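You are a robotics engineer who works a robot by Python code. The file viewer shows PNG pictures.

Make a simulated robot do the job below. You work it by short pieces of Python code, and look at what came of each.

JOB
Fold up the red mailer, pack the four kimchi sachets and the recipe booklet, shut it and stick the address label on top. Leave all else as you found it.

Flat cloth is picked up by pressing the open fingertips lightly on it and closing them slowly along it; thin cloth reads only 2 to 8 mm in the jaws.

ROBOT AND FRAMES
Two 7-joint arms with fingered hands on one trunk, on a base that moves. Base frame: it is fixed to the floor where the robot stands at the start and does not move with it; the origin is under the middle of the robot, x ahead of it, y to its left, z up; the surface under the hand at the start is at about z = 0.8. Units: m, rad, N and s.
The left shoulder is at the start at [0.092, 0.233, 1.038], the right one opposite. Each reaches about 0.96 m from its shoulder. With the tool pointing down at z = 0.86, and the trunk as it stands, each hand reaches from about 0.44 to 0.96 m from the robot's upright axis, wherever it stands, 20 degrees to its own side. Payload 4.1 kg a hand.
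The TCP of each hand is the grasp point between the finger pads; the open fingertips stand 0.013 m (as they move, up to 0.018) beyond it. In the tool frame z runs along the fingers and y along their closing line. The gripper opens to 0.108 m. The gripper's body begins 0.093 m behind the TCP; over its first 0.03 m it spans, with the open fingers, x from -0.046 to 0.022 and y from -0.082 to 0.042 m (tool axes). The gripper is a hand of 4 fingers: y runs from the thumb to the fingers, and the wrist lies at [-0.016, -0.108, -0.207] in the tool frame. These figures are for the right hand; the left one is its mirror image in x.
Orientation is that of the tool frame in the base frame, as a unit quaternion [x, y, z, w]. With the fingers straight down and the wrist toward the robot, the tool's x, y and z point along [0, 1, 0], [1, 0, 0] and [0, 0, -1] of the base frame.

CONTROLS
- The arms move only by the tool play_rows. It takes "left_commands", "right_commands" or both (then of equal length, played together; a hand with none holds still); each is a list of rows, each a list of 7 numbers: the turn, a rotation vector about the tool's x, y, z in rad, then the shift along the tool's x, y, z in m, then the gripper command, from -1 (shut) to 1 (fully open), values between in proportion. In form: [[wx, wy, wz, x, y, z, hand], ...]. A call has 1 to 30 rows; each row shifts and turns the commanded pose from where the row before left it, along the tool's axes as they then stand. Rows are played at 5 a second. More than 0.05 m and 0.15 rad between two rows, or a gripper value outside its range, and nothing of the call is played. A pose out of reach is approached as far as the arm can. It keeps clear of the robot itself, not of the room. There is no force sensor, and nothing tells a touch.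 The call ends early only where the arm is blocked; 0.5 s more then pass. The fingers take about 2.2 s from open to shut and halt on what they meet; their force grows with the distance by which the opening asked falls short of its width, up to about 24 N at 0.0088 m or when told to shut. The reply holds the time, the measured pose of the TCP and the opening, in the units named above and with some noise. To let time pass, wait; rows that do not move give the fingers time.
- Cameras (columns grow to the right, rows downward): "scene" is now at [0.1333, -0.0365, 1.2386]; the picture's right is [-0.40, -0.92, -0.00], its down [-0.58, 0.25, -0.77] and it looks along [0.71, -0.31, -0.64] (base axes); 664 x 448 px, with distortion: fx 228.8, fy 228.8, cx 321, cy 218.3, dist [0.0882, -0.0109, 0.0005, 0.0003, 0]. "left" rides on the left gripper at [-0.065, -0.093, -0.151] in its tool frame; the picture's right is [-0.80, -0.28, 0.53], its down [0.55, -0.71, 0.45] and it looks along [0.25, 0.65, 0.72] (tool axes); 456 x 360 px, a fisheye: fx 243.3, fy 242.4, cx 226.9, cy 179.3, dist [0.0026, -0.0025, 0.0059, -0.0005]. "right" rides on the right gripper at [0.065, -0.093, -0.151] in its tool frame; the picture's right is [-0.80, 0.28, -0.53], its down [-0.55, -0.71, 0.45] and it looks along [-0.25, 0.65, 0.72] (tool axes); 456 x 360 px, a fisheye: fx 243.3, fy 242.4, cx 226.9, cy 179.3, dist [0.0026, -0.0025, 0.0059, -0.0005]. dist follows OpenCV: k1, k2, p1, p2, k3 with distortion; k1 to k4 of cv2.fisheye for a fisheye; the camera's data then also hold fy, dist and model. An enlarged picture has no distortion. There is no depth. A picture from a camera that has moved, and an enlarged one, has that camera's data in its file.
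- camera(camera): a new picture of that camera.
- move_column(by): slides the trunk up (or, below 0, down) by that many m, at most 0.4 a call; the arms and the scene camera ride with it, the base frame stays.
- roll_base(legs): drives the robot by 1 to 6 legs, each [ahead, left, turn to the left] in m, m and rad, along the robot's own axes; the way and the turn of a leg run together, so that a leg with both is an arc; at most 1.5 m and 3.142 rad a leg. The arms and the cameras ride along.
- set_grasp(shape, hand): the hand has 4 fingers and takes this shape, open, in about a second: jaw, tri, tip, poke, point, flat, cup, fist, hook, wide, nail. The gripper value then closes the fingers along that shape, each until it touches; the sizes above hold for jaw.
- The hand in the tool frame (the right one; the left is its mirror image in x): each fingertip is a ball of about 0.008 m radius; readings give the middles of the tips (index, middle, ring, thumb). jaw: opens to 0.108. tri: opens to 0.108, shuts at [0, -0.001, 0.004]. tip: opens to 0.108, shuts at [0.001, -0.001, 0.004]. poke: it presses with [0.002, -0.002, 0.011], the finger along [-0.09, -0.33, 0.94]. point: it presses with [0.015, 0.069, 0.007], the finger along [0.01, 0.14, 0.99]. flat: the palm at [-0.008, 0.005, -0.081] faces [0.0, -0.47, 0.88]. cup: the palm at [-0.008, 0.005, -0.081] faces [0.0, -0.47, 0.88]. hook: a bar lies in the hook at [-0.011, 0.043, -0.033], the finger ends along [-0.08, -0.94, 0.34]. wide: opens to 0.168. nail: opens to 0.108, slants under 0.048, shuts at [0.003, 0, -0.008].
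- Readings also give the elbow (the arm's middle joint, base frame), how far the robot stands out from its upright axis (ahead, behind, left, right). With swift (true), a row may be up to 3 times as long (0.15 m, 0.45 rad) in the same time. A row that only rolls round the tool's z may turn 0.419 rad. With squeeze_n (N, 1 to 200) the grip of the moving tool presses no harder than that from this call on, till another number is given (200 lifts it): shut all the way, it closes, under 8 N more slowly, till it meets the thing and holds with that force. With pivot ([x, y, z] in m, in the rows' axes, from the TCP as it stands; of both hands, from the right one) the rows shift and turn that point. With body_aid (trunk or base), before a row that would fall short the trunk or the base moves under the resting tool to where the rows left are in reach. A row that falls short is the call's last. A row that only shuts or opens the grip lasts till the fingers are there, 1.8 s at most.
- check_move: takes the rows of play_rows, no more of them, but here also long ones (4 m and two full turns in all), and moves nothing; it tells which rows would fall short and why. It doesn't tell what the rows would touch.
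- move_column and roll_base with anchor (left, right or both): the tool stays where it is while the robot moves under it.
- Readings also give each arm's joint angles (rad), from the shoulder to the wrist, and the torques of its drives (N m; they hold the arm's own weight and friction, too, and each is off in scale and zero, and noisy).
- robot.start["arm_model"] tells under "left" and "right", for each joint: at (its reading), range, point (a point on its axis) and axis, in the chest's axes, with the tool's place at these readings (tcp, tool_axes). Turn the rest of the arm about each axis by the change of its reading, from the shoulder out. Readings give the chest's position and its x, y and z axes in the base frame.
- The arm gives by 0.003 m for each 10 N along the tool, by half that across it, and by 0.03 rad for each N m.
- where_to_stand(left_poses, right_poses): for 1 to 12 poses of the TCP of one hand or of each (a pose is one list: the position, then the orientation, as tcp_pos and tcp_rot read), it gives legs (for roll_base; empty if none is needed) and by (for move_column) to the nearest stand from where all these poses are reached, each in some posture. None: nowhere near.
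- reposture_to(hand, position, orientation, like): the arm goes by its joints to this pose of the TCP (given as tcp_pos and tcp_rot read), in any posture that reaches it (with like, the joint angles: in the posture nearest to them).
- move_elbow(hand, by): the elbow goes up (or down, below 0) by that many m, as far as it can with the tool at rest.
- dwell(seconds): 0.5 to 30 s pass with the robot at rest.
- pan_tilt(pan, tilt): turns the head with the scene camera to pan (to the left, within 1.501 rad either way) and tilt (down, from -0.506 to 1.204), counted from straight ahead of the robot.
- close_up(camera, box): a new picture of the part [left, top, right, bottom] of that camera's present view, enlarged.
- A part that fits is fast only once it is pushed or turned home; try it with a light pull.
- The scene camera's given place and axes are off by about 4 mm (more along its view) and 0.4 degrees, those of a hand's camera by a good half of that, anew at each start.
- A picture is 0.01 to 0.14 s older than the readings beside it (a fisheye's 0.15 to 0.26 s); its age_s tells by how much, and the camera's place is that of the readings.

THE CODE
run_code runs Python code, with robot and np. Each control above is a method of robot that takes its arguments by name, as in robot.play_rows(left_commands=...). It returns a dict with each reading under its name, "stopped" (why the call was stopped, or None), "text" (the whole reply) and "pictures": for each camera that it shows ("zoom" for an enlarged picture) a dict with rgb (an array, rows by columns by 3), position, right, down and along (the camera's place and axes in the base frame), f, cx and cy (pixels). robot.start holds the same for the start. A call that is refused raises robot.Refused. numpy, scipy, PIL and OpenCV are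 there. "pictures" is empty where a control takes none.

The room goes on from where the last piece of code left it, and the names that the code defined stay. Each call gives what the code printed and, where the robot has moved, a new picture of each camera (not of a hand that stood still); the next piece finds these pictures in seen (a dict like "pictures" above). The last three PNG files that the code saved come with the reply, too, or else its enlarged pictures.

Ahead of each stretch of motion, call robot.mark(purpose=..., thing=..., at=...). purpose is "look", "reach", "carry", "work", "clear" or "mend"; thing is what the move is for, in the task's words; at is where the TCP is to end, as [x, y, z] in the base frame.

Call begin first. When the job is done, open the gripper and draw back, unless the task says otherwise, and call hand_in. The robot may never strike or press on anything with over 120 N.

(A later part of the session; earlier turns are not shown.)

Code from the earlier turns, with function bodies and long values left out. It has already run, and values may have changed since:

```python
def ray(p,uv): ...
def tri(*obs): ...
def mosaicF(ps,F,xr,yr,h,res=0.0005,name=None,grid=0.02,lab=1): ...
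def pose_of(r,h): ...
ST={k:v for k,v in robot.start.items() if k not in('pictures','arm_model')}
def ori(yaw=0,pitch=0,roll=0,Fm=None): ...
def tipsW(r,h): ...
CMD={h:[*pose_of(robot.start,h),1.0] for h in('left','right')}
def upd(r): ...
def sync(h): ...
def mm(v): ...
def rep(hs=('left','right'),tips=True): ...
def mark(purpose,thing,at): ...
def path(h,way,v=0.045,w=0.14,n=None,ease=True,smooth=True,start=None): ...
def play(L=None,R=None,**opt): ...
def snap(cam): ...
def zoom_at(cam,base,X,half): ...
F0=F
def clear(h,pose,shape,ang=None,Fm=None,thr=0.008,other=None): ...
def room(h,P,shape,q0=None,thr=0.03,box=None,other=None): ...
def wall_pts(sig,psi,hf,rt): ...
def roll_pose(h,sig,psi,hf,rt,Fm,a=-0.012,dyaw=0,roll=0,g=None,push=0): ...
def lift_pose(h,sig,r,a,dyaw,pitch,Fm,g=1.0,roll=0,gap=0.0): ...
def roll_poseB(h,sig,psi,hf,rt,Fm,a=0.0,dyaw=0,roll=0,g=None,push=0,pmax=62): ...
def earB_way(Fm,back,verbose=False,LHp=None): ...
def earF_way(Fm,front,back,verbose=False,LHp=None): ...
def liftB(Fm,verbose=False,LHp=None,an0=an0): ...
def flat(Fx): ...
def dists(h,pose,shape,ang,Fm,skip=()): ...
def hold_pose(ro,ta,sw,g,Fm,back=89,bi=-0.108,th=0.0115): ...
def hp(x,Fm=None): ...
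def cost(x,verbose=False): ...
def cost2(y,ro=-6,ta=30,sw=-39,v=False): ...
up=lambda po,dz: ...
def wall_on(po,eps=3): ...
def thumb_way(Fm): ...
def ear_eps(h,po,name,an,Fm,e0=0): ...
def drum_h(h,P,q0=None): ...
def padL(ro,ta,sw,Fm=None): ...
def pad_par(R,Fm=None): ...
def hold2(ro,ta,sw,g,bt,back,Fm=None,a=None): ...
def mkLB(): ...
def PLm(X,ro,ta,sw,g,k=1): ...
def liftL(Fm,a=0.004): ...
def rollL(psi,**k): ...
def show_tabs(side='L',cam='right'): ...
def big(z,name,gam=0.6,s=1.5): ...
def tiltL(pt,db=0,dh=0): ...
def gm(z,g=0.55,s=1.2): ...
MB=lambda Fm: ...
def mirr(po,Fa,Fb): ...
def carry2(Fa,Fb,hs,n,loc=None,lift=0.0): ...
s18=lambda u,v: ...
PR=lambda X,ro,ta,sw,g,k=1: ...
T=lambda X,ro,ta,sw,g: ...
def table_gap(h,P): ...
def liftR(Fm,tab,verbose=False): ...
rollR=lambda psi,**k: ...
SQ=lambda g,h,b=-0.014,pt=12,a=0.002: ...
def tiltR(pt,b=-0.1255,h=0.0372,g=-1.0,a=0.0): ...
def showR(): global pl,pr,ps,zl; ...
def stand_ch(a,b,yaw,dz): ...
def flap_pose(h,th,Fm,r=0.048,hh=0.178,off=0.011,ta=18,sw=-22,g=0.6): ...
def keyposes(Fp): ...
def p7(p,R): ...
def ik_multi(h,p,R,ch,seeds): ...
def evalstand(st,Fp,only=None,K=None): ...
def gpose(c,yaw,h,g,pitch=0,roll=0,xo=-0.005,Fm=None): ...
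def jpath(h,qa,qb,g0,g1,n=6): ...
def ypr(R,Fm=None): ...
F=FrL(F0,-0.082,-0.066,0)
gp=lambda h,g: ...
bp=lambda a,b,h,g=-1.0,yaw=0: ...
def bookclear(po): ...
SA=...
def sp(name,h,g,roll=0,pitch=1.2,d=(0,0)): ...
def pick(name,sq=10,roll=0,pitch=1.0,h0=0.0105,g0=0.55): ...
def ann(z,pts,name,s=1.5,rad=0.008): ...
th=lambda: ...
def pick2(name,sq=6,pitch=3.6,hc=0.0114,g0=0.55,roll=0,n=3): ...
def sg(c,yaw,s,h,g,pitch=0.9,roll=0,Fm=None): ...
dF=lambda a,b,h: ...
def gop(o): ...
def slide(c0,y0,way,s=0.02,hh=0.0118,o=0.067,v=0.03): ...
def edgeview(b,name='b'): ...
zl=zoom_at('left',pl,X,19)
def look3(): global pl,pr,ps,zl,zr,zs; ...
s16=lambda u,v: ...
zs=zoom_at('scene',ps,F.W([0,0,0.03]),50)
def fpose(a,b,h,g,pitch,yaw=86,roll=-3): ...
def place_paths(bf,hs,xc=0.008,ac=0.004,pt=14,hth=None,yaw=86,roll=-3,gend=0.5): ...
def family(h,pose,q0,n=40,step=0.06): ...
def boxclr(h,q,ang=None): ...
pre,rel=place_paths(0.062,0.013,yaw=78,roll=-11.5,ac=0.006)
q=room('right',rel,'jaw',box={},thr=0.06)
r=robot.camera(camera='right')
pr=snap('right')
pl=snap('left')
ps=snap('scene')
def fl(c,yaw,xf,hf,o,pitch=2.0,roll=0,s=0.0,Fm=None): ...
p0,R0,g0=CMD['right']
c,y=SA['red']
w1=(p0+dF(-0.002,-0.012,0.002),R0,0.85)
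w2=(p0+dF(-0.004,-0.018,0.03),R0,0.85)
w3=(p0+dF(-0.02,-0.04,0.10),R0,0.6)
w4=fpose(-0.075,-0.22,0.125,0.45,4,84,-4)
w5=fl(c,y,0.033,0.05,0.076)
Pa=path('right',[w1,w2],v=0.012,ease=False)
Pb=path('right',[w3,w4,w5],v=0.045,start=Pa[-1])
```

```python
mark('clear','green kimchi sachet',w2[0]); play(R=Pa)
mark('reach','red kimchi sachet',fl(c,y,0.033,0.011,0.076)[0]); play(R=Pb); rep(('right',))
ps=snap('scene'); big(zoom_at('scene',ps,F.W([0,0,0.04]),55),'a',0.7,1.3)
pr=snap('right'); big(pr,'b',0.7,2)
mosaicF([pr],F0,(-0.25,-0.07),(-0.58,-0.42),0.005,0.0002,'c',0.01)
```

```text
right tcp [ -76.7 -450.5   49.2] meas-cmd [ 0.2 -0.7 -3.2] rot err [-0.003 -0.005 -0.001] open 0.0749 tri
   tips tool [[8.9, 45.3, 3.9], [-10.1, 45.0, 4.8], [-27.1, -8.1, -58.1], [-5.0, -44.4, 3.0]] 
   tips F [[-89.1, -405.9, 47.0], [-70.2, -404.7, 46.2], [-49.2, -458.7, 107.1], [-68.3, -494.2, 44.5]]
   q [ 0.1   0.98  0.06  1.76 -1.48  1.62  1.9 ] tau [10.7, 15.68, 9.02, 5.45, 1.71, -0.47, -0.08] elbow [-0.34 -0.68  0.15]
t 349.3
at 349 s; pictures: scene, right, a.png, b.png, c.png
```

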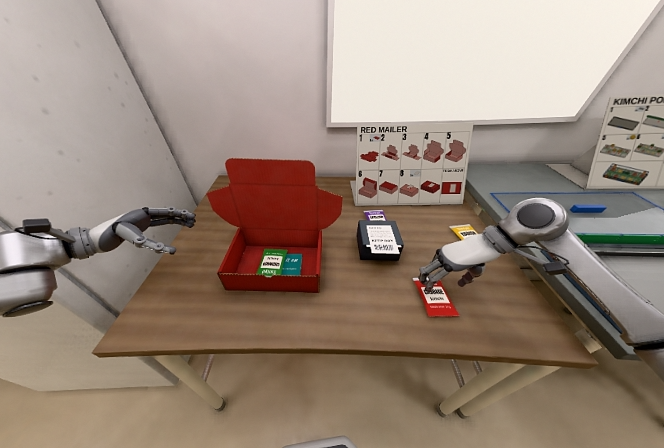

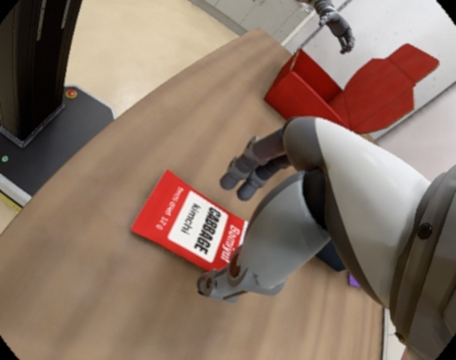

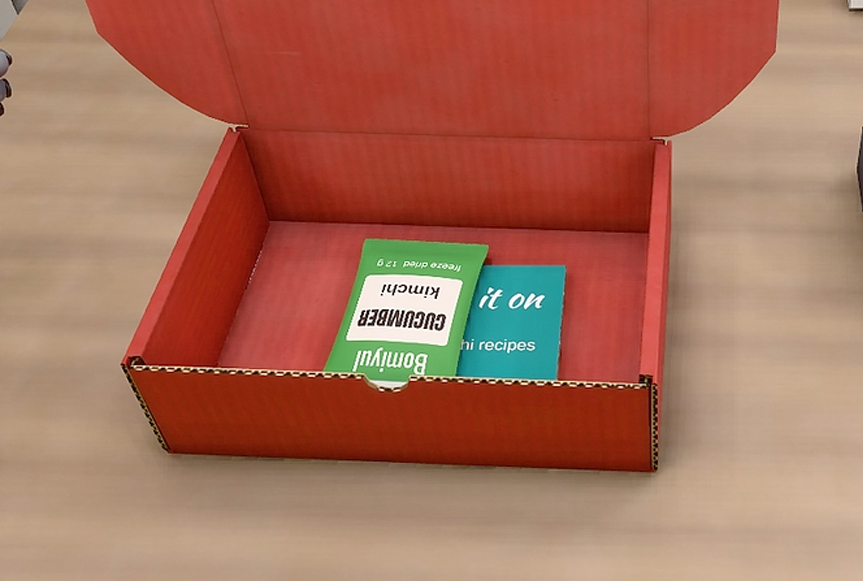

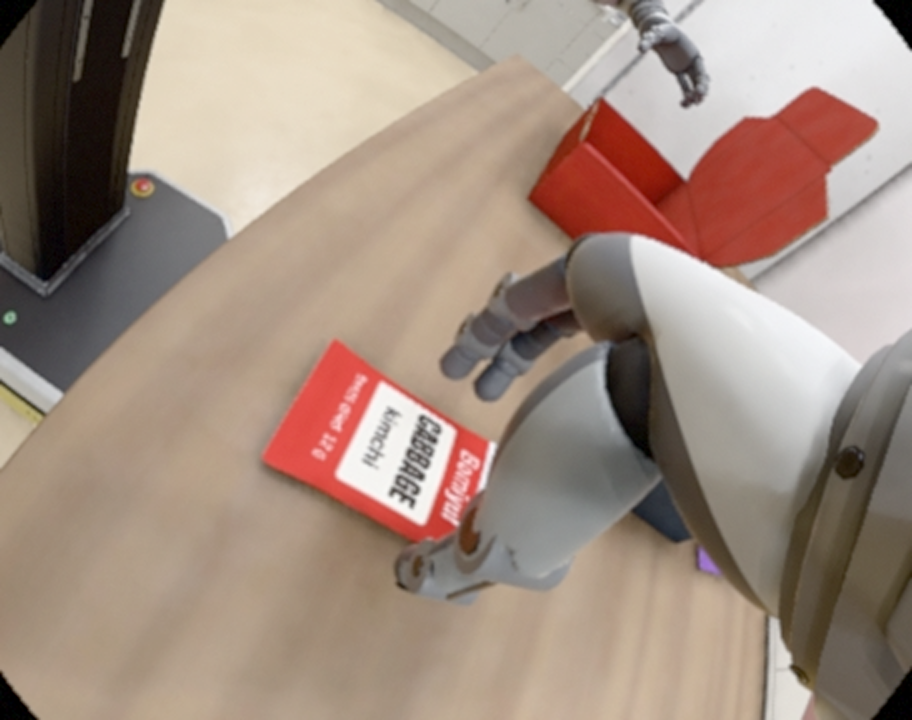

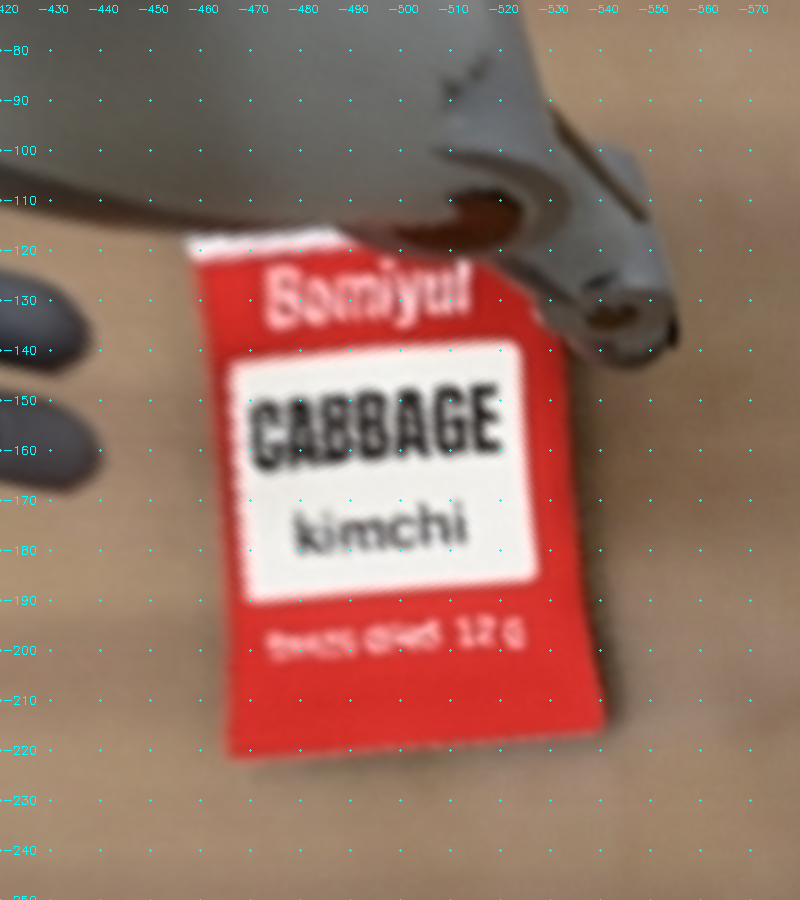

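```python
def fl(c,yaw,xf,hf,o,pitch=2.0,roll=0,s=0.0,Fm=None):
    "fingertips' middle xf to the left of the sachet's centre line, hf high; opening o"
    Fm=Fm or F0; u=np.array([np.cos(np.radians(yaw)),np.sin(np.radians(yaw))]); v=np.array([-u[1],u[0]])
    X=np.r_[np.array(c)+xf*v+s*u,hf]; R=ori(90+yaw,pitch,roll,Fm)
    return (Fm.W(X)-R@np.array([0.0,(o+0.0150)/2,0.0042]),R,gop(o))
g_=CMD['right'][2]; sync('right'); CMD['right'][2]=g_
c,y=np.array([-0.1625,-0.5005]),4.2; SA['red']=(c,y)
P=path('right',[fl(c,y,0.031,0.020,0.076)],v=0.02,ease=False)+[fl(c,y,0.031,0.0145,0.076),fl(c,y,0.031,0.0108,0.076)]
mark('reach','red kimchi sachet',P[-1][0]); play(R=P); rep(('right',))
print(mm(F0.L(tipsW(ST,'right'))))
look3()
```

```text
right tcp [ -79.8 -448.4   14.4] meas-cmd [-0.3  0.6  1. ] rot err [-0.007  0.003  0.003] open 0.0751 tri
   tips tool [[8.9, 45.3, 3.9], [-10.1, 45.0, 4.8], [-27.1, -8.1, -58.1], [-5.0, -44.4, 3.0]] 
   tips F [[-91.8, -403.7, 12.4], [-72.9, -402.7, 11.5], [-51.8, -457.0, 72.0], [-71.7, -492.2, 9.5]]
   q [ 0.07  0.93  0.04  1.73 -1.52  1.59  1.85] tau [9.64, 15.56, 8.64, 5.6, 1.39, -0.35, -0.1] elbow [-0.36 -0.68  0.13]
t 350.4
[[-173.8 -469.7   12.4]
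 [-154.9 -468.7   11.5]
 [-133.8 -523.    72. ]
 [-153.7 -558.2    9.5]]
at 350 s; pictures: scene, right, a.png, b.png, c.png
```

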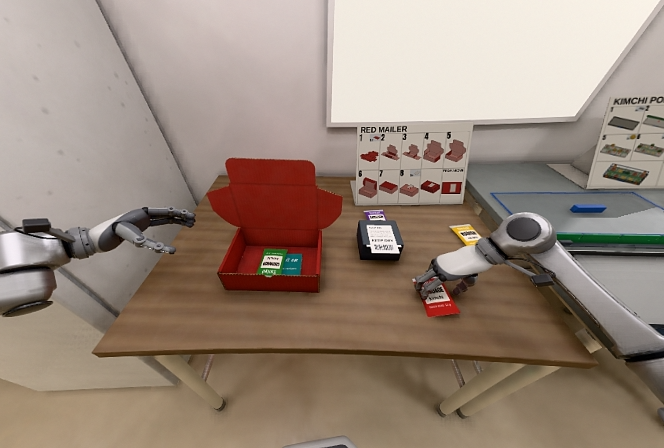

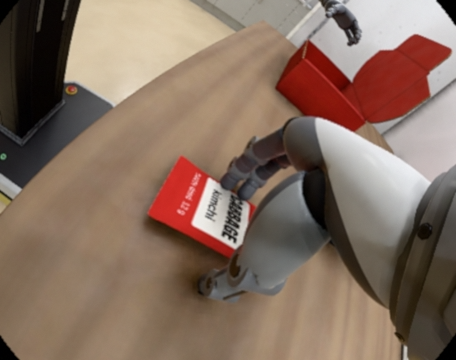

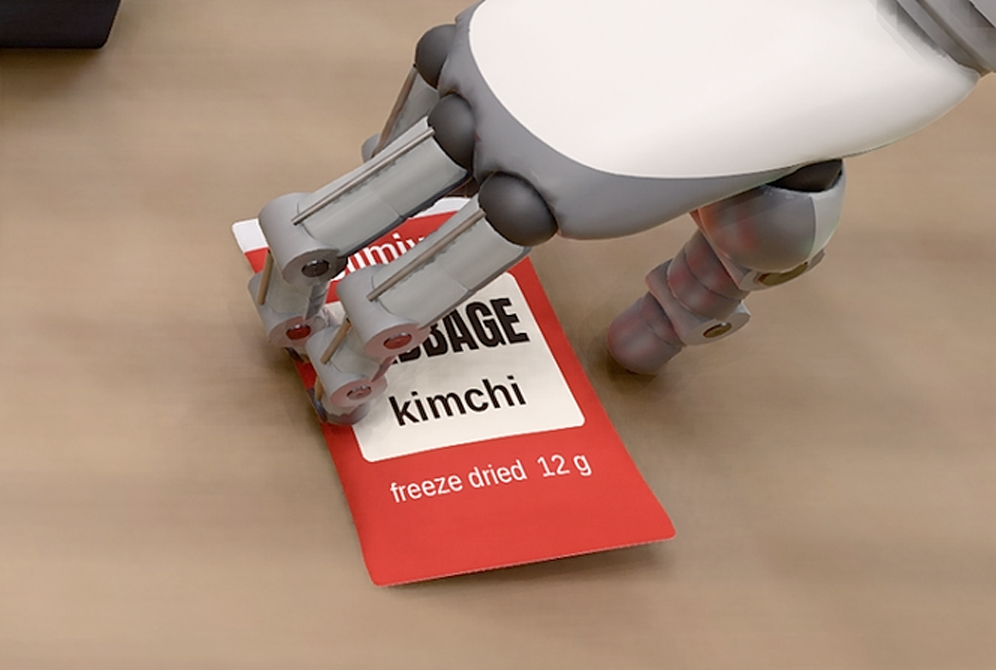

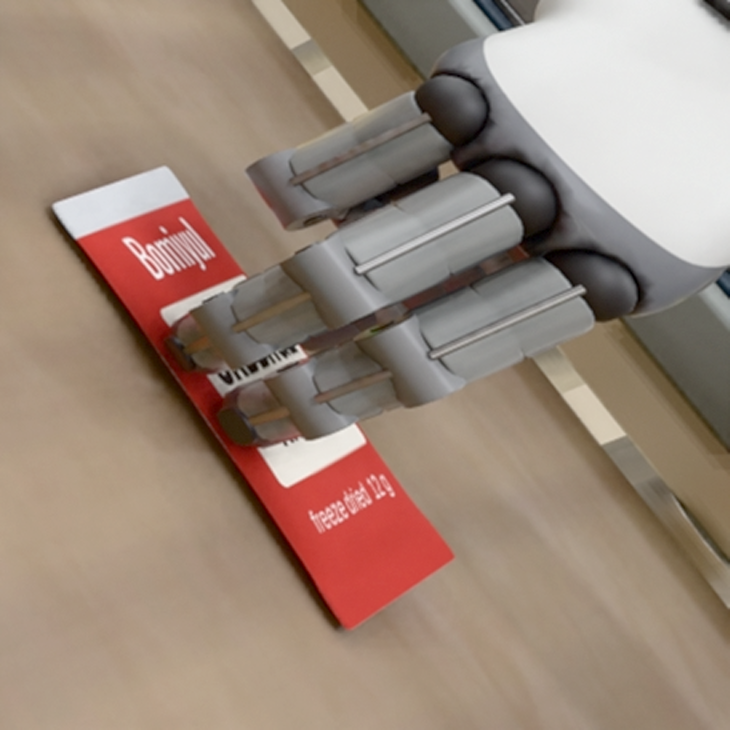

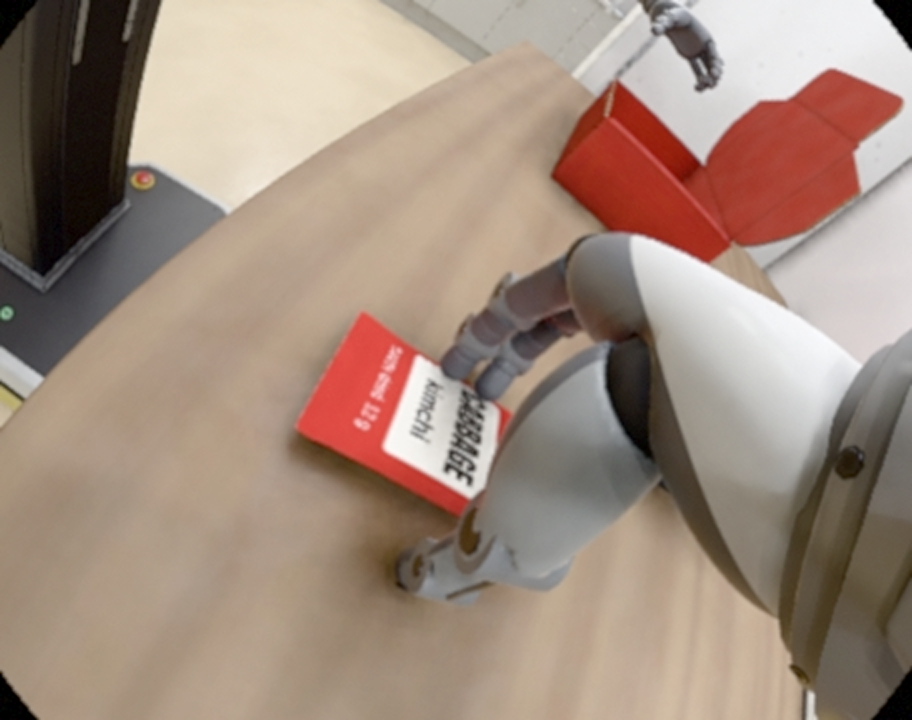

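```python
def T3(*obs):
    r=tri(*[(p,(u/s-0.5+0.5/s,v/s-0.5+0.5/s)) for p,(u,v),s in obs]); return r
try:
    for a_,b_,c_ in (((372,585),(345,629),(363,313)),((676,535),(455,557),(297,427))):
        r=T3((zs,a_,1.5),(zl,b_,1.6),(pr,c_,2)); print(r, mm(F0.L(r[0] if isinstance(r,tuple) else r)))
except Exception as e: print(e)
```

```text
(array([ 0.3992, -0.4997,  0.8033]), [0.0013, 0.0008, 0.0009]) [-219.9 -468.3    2.8]
(array([ 0.3946, -0.5729,  0.8166]), [0.0038, 0.0028, 0.0013]) [-213.9 -541.4   16.1]
at 350 s; pictures: none, as the robot has not moved
```

```python
def flip_rows(c,y,xf=0.031,hf=0.0108,roll=0,s=0.0):
    A=[(0.070,xf,hf,2.2),(0.064,xf,hf,2.5),(0.058,xf,hf,2.8),(0.052,xf,hf,2.9),(0.046,xf-0.001,hf+0.0003,3.0),(0.040,xf-0.003,hf+0.0008,3.0),(0.034,xf-0.005,hf+0.0014,3.0),(0.028,xf-0.008,hf+0.002,3.0)]
    return [fl(c,y,x,h,o,pt,roll,s) for o,x,h,pt in A]
P=flip_rows(c,y)
mark('reach','red kimchi sachet',P[-1][0]); play(R=P,squeeze_n=10); rep(('right',))
look3()
```

```text
right tcp [ -79.  -431.5   16.4] meas-cmd [1.6 1.6 0.5] rot err [-0.002  0.004  0.003] open 0.0483 tri
   tips tool [[9.0, 26.0, 3.7], [-9.9, 35.7, 2.3], [-28.1, -6.9, -65.6], [-1.6, -28.0, 1.7]] 
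   tips F [[-89.8, -406.1, 14.1], [-71.6, -395.2, 16.0], [-50.0, -440.0, 81.4], [-75.4, -459.2, 13.2]]
   q [ 0.09  0.92  0.02  1.76 -1.52  1.58  1.89] tau [10.49, 15.6, 8.54, 5.64, 1.36, -0.16, -0.1] elbow [-0.35 -0.67  0.13]
t 352.4
at 352 s; pictures: scene, right, a.png, b.png, c.png
```

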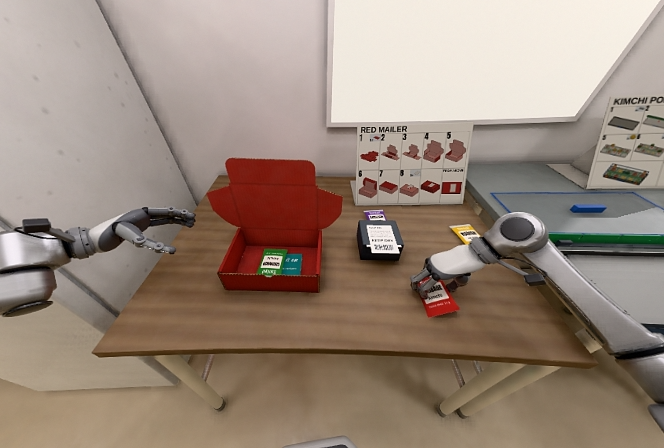

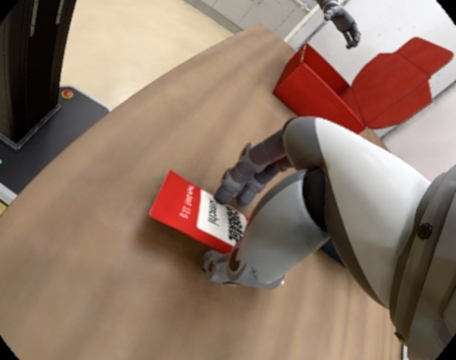

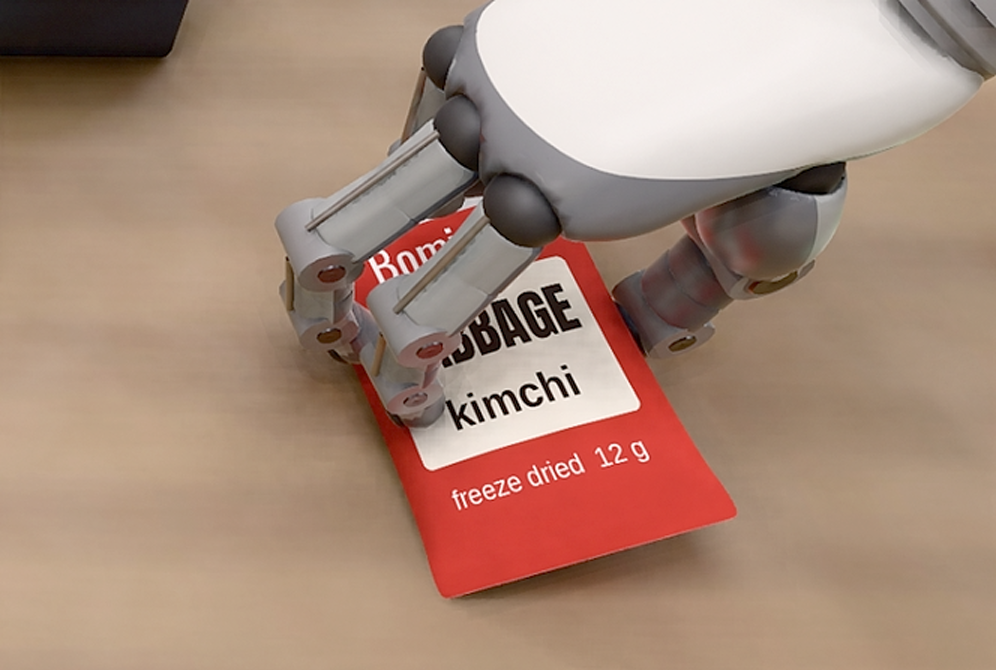

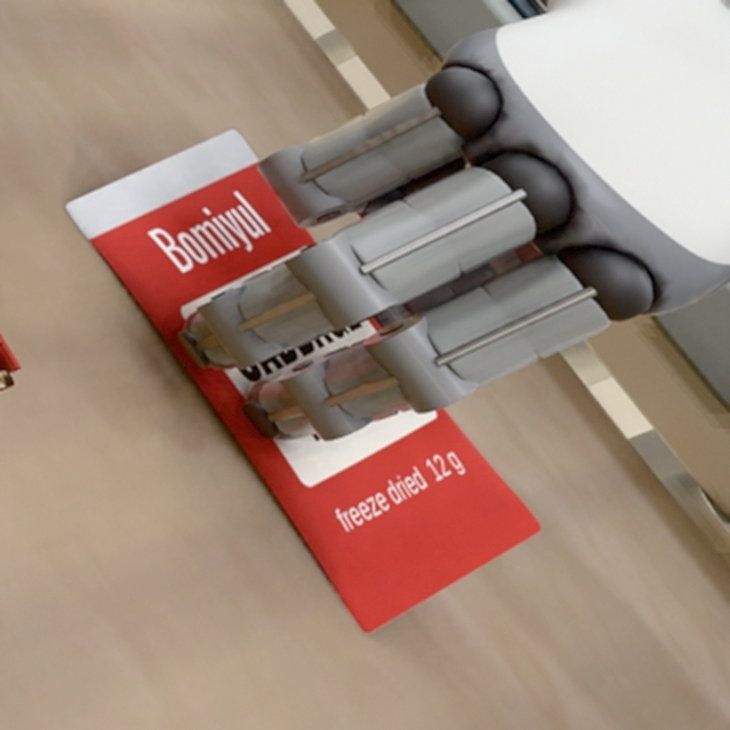

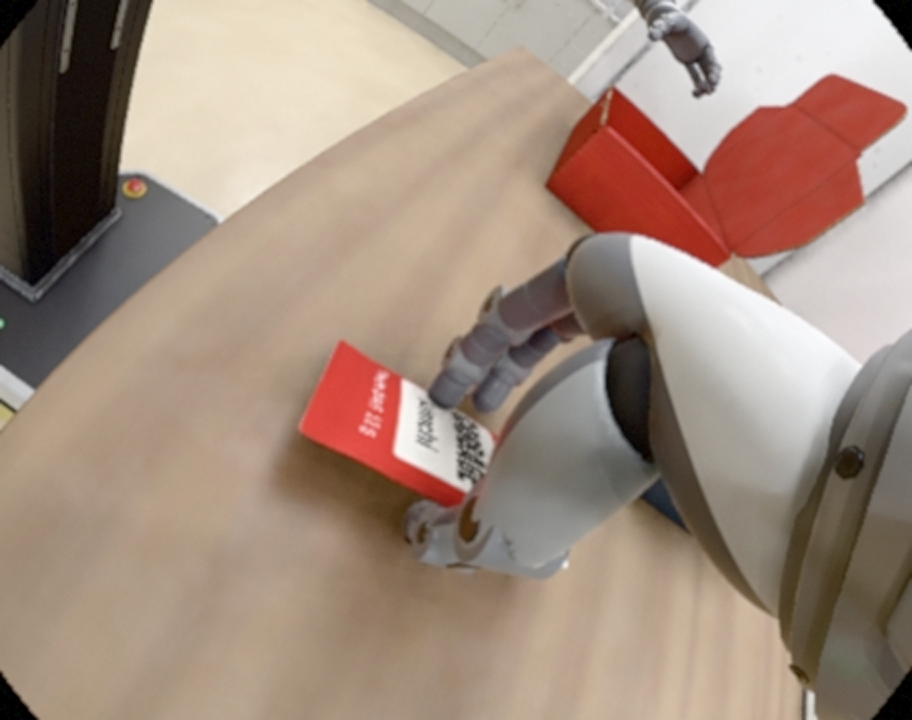

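```python
p0,R0,_=CMD['right']
play(R=[(p0,R0,-1.0)],squeeze_n=8); print(ST['right_opening'],ST['t'],mm(ST['right_fingertips']).tolist())
if ST['right_opening']>0.012:
    play(R=[(p0,R0,-1.0)]); print(ST['right_opening'],ST['t'],mm(ST['right_fingertips']).tolist())
look3()
```

```text
0.0392 353.1 [[9.2, 24.1, 4.7], [-10.5, 30.5, 2.5], [-27.0, -4.9, -69.5], [-1.1, -23.1, 1.8]]
0.0387 353.8 [[9.7, 22.8, 4.0], [-10.2, 31.3, 3.3], [-26.9, -4.2, -71.2], [-1.1, -24.2, 2.1]]
at 354 s; pictures: scene, right, a.png, b.png, c.png
```

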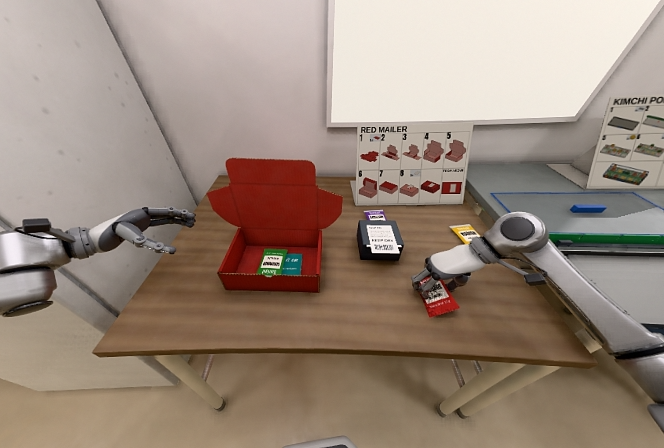

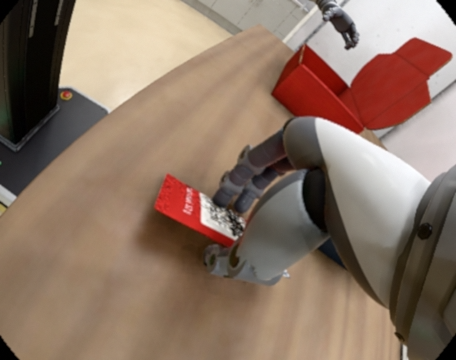

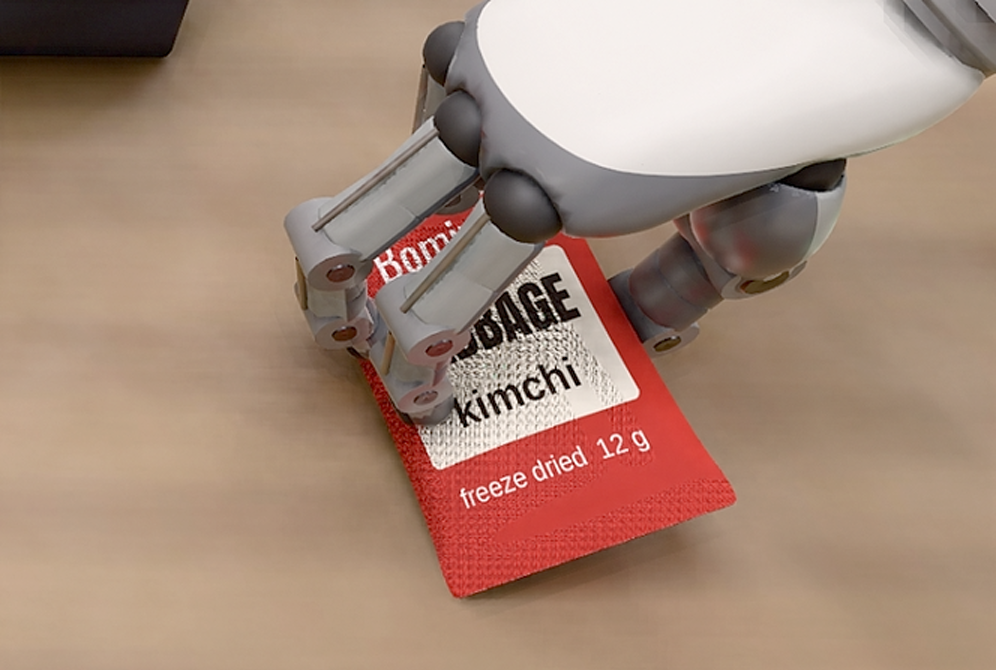

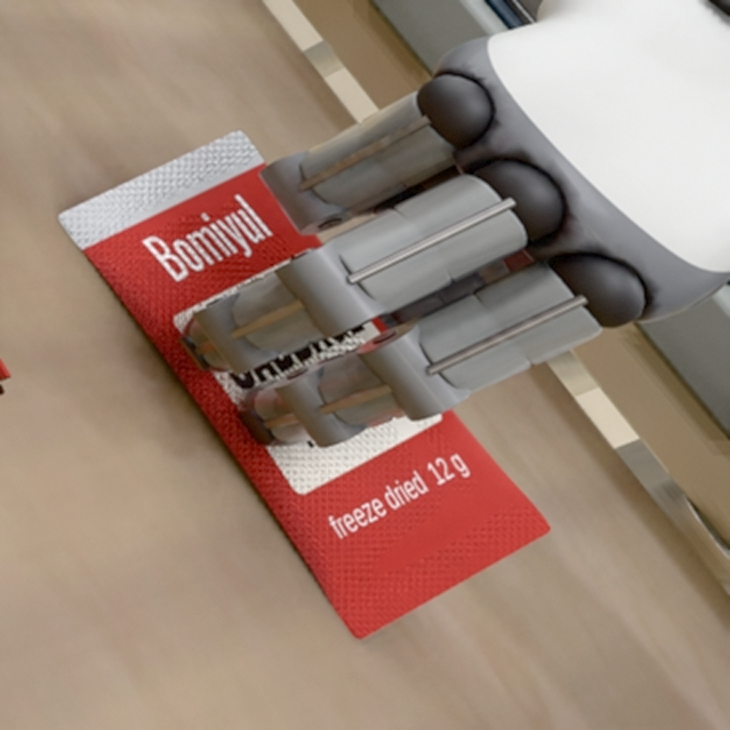

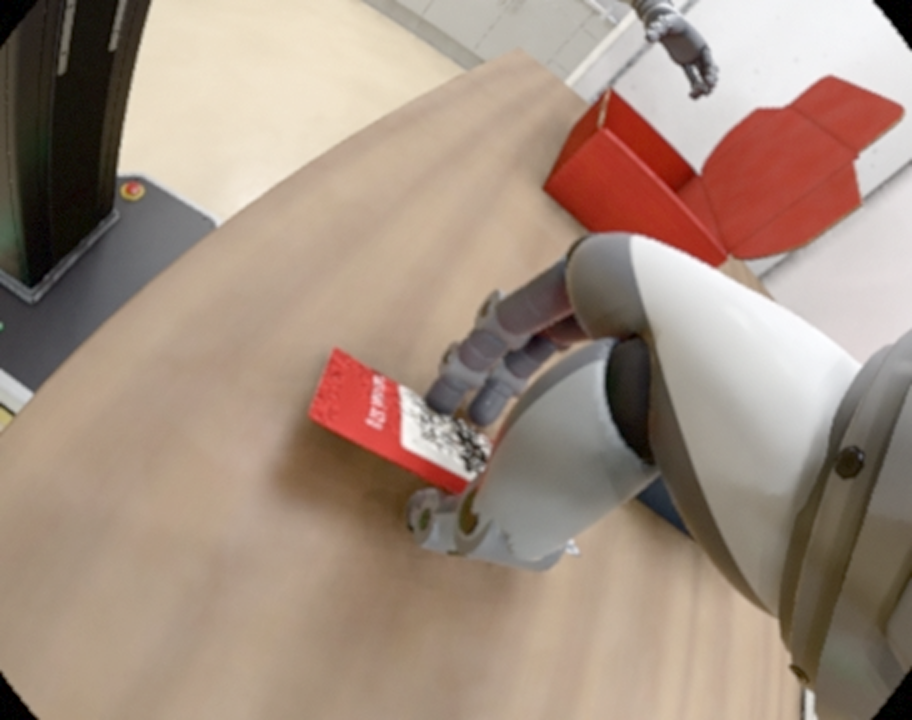

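```python
p0,R0,_=CMD['right']
P=[(p0+dF(0,-0.0004*i,0.0012*i),R0,-1.0) for i in range(1,9)]
play(R=P+[P[-1]]); print(ST['right_opening'],ST['t'],mm(ST['right_fingertips']).tolist())
look3()
```

```text
0.0216 356.1 [[8.4, 11.0, 3.7], [-9.7, 21.1, 2.3], [-26.9, -4.2, -71.2], [1.0, -11.8, 1.4]]
at 356 s; pictures: scene, right, a.png, b.png, c.png
```

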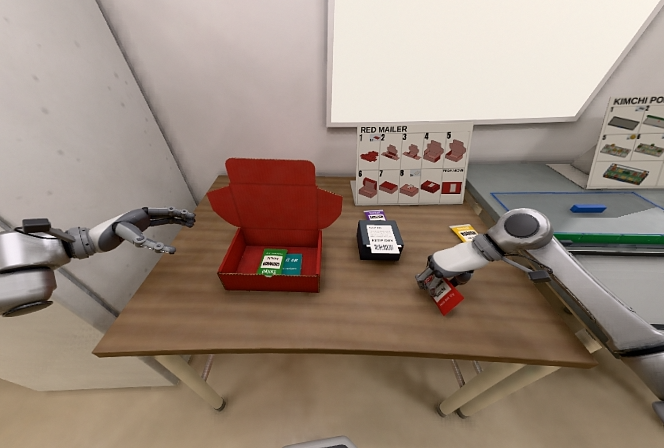

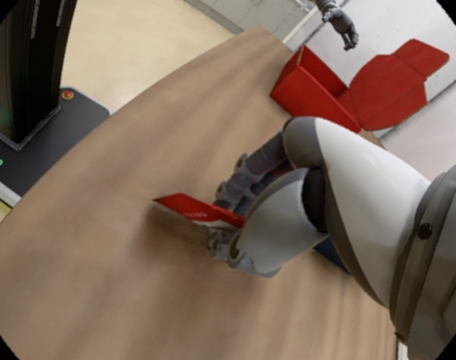

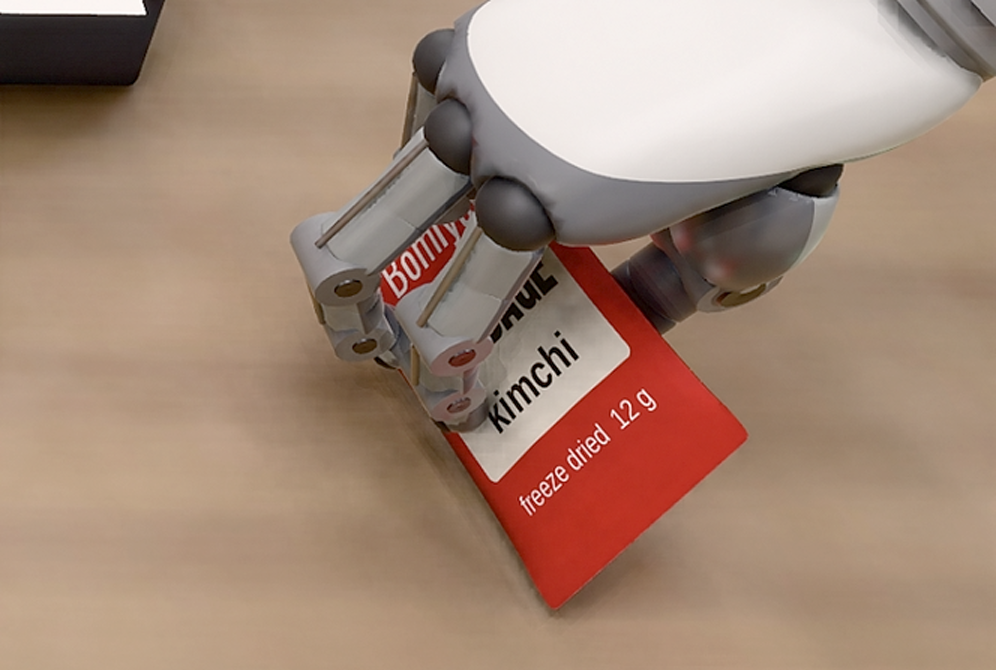

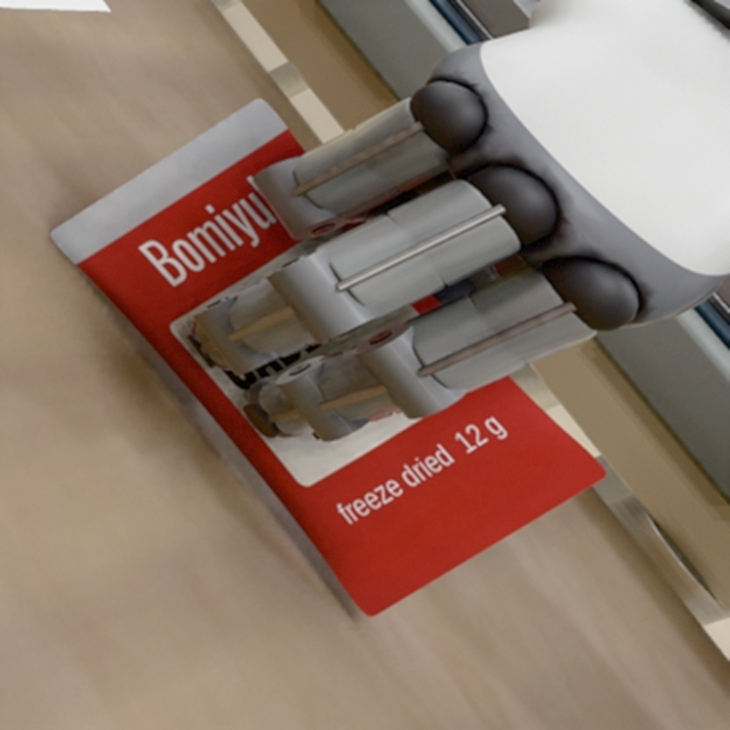

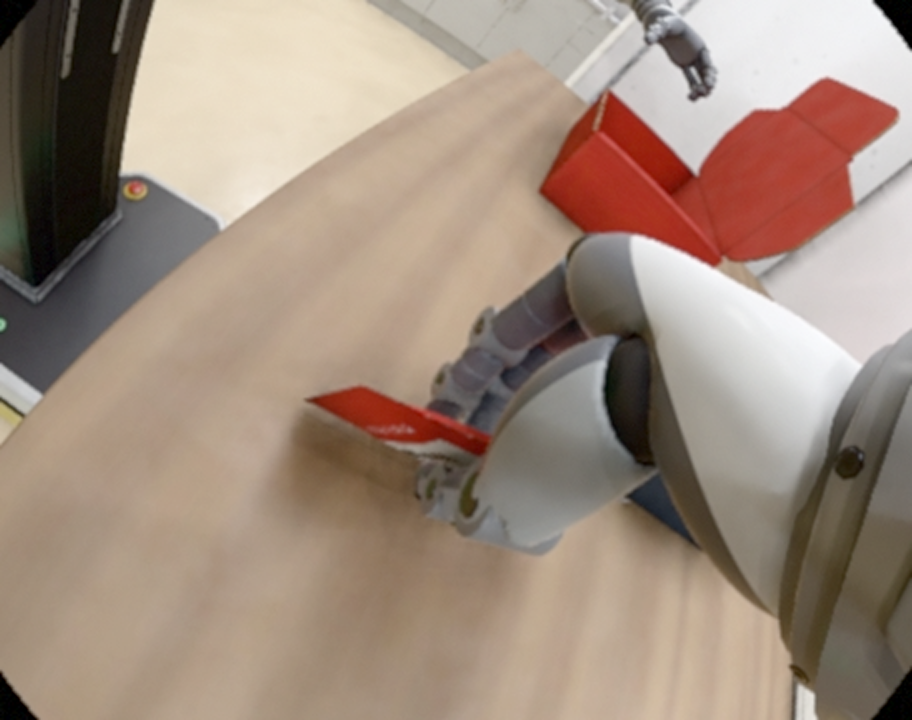

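```python
p0,R0,_=CMD['right']
play(R=[(p0,R0,-1.0)]); print(ST['right_opening'],ST['t'],mm(ST['right_fingertips']).tolist())
if ST['right_opening']<0.014:
    mark('carry','red kimchi sachet',F.W([0.012,-0.03,0.03]))
    play(R=[(p0+dF(0,0.001*i,0.007*i),R0,-1.0) for i in (1,2,3.5)]); print(ST['right_opening'],ST['t'],mm(ST['right_fingertips']).tolist())
look3()
```

```text
0.0176 356.8 [[9.7, 10.9, 4.3], [-10.6, 19.2, 2.1], [-26.9, -4.2, -71.2], [0.3, -11.8, 2.5]]
at 357 s; pictures: scene, right, a.png, b.png, c.png
```

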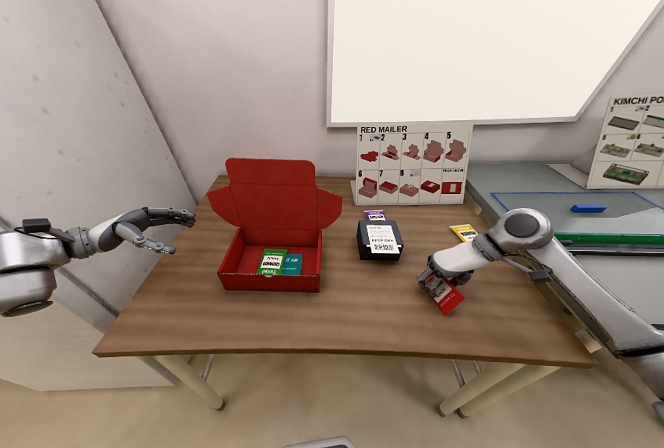

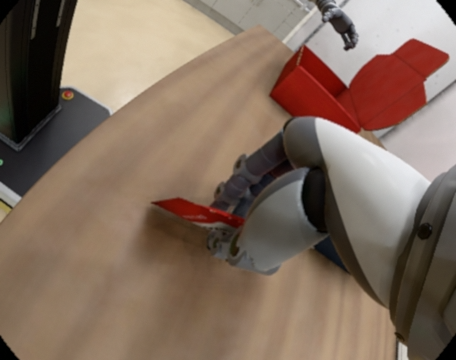

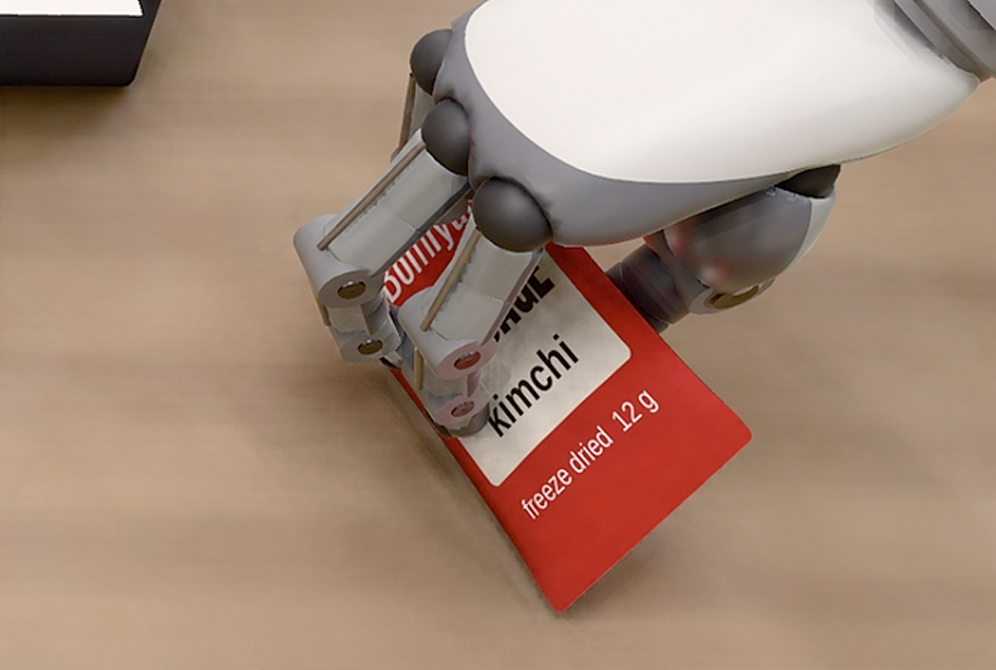

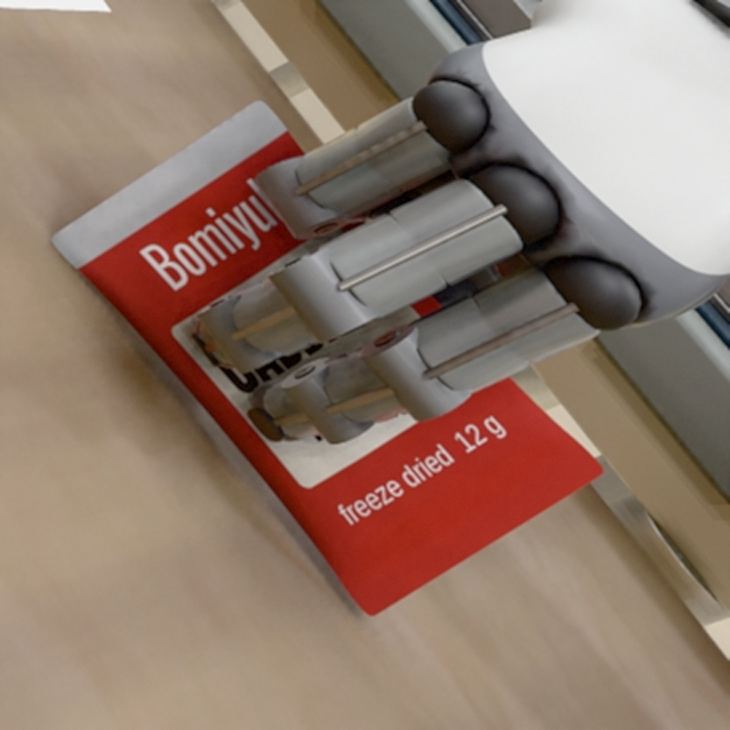

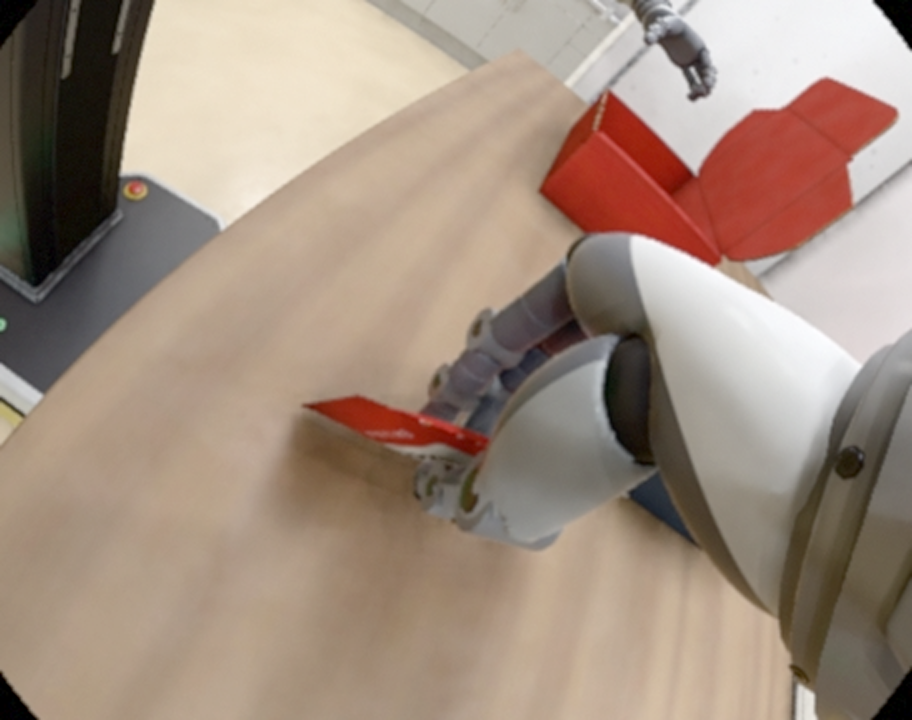

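```python
upd(robot.dwell(seconds=2.0)); print(ST['right_opening'],ST['t'],mm(ST['right_fingertips']).tolist())
if ST['right_opening']<0.014:
    p0,R0,_=CMD['right']
    mark('carry','red kimchi sachet',F.W([0.012,-0.03,0.03]))
    play(R=[(p0+dF(0,0.001*i,0.007*i),R0,-1.0) for i in (1,2,3.5)]); print(ST['right_opening'],ST['t'],mm(ST['right_fingertips']).tolist())
look3()
```

```text
0.0175 358.8 [[9.5, 10.4, 3.6], [-10.0, 17.5, 2.4], [-26.9, -4.2, -71.2], [1.0, -10.7, 2.1]]
at 359 s; pictures: scene, a.png, b.png, c.png
```

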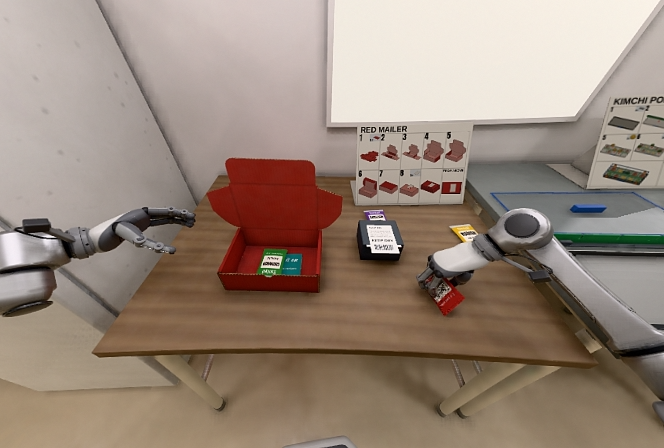

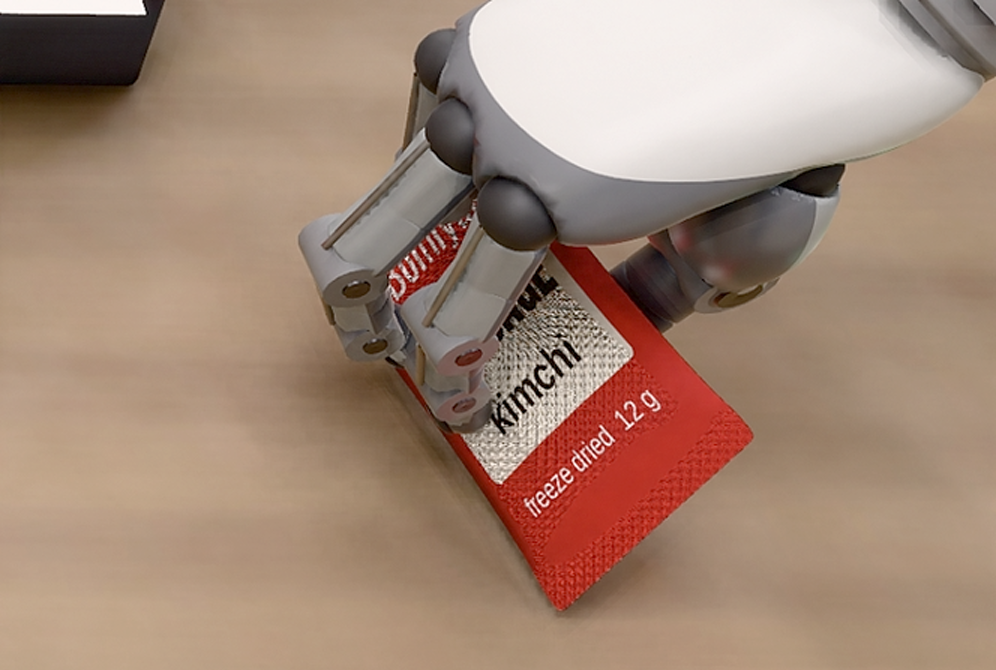

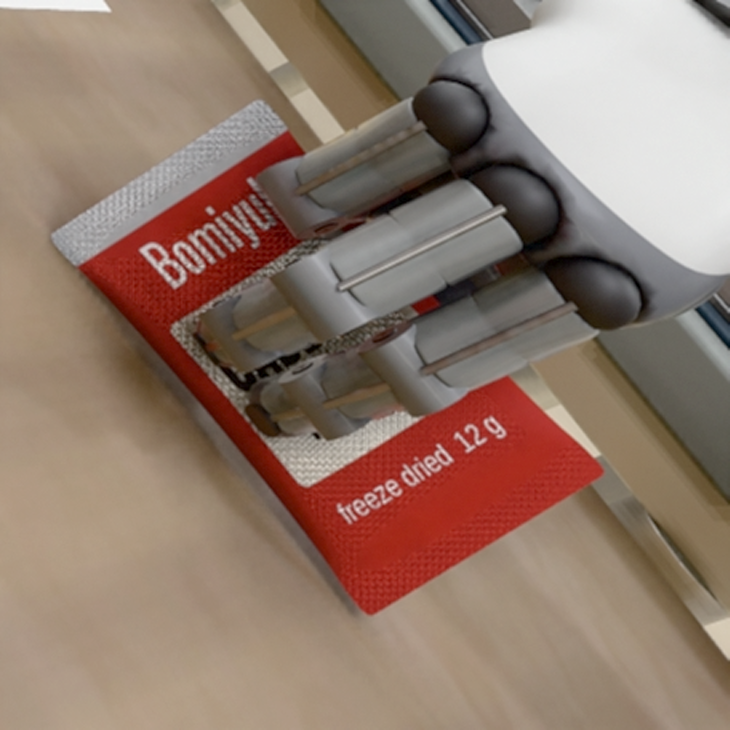

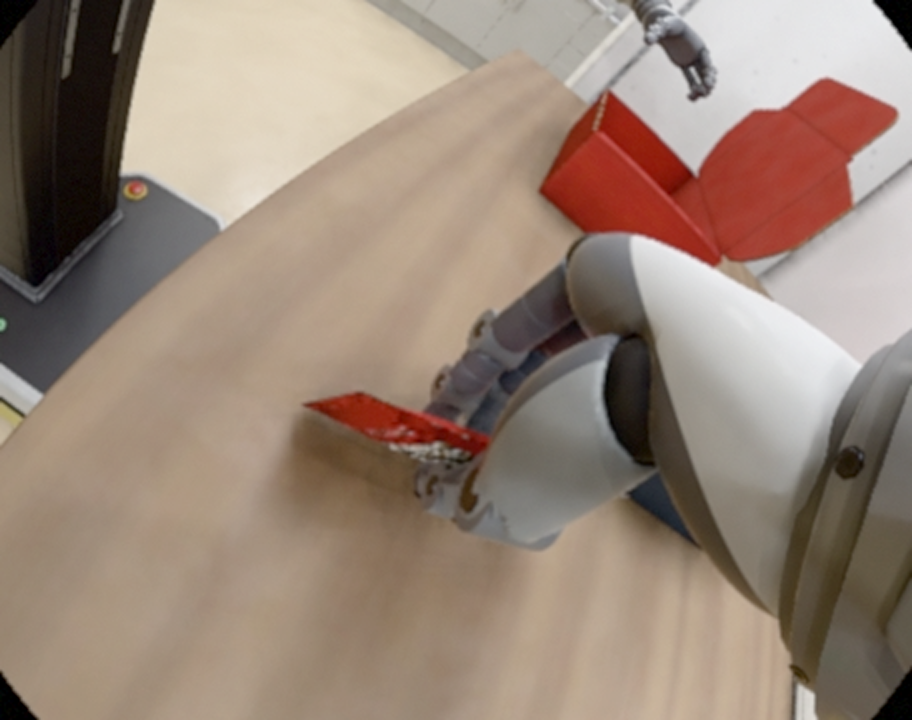

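```python
p_,R_=pose_of(ST,'right')
A=T3((zs,(560,609),1.5),(zl,(368,615),1.6),(pr,(303,406),2)); B=T3((zs,(753,435),1.5),(zl,(603,468),1.6),(pr,(360,394),2))
print(A[1],B[1],mm(F0.L(A[0])),mm(F0.L(B[0])),np.linalg.norm(A[0]-B[0]))
def on_ray(p,uv,s,X0,dist):
    d=ray(p,(uv[0]/s-0.5+0.5/s,uv[1]/s-0.5+0.5/s))[0]; o=p['position']; b=d@(X0-o); disc=b*b-((X0-o)@(X0-o)-dist**2); return [o+(b+k*np.sqrt(max(disc,0)))*d for k in (-1,1)]
for X in on_ray(zl,(52,237),1.6,A[0],0.110): print('far lower',mm(F0.L(X)))
for X in on_ray(zl,(261,100),1.6,B[0],0.110): print('far upper',mm(F0.L(X)))
print('tool',mm((A[0]-p_)@R_),mm((B[0]-p_)@R_))
```

```text
[0.0024, 0.003, 0.0009] [0.0021, 0.0022, 0.0001] [-216.8 -507.1    3.8] [-206.5 -534.2   71.9] 0.07399697868397485
far lower [-116.9 -461.     4.5]
far lower [-109.6 -518.7  -18. ]
far upper [-106.7 -488.    70.9]
far upper [ -98.7 -546.8   54.1]
tool [56.5 -1.1 22.2] [ 48.4 -25.3 -47.2]
at 359 s; pictures: none, as the robot has not moved
```

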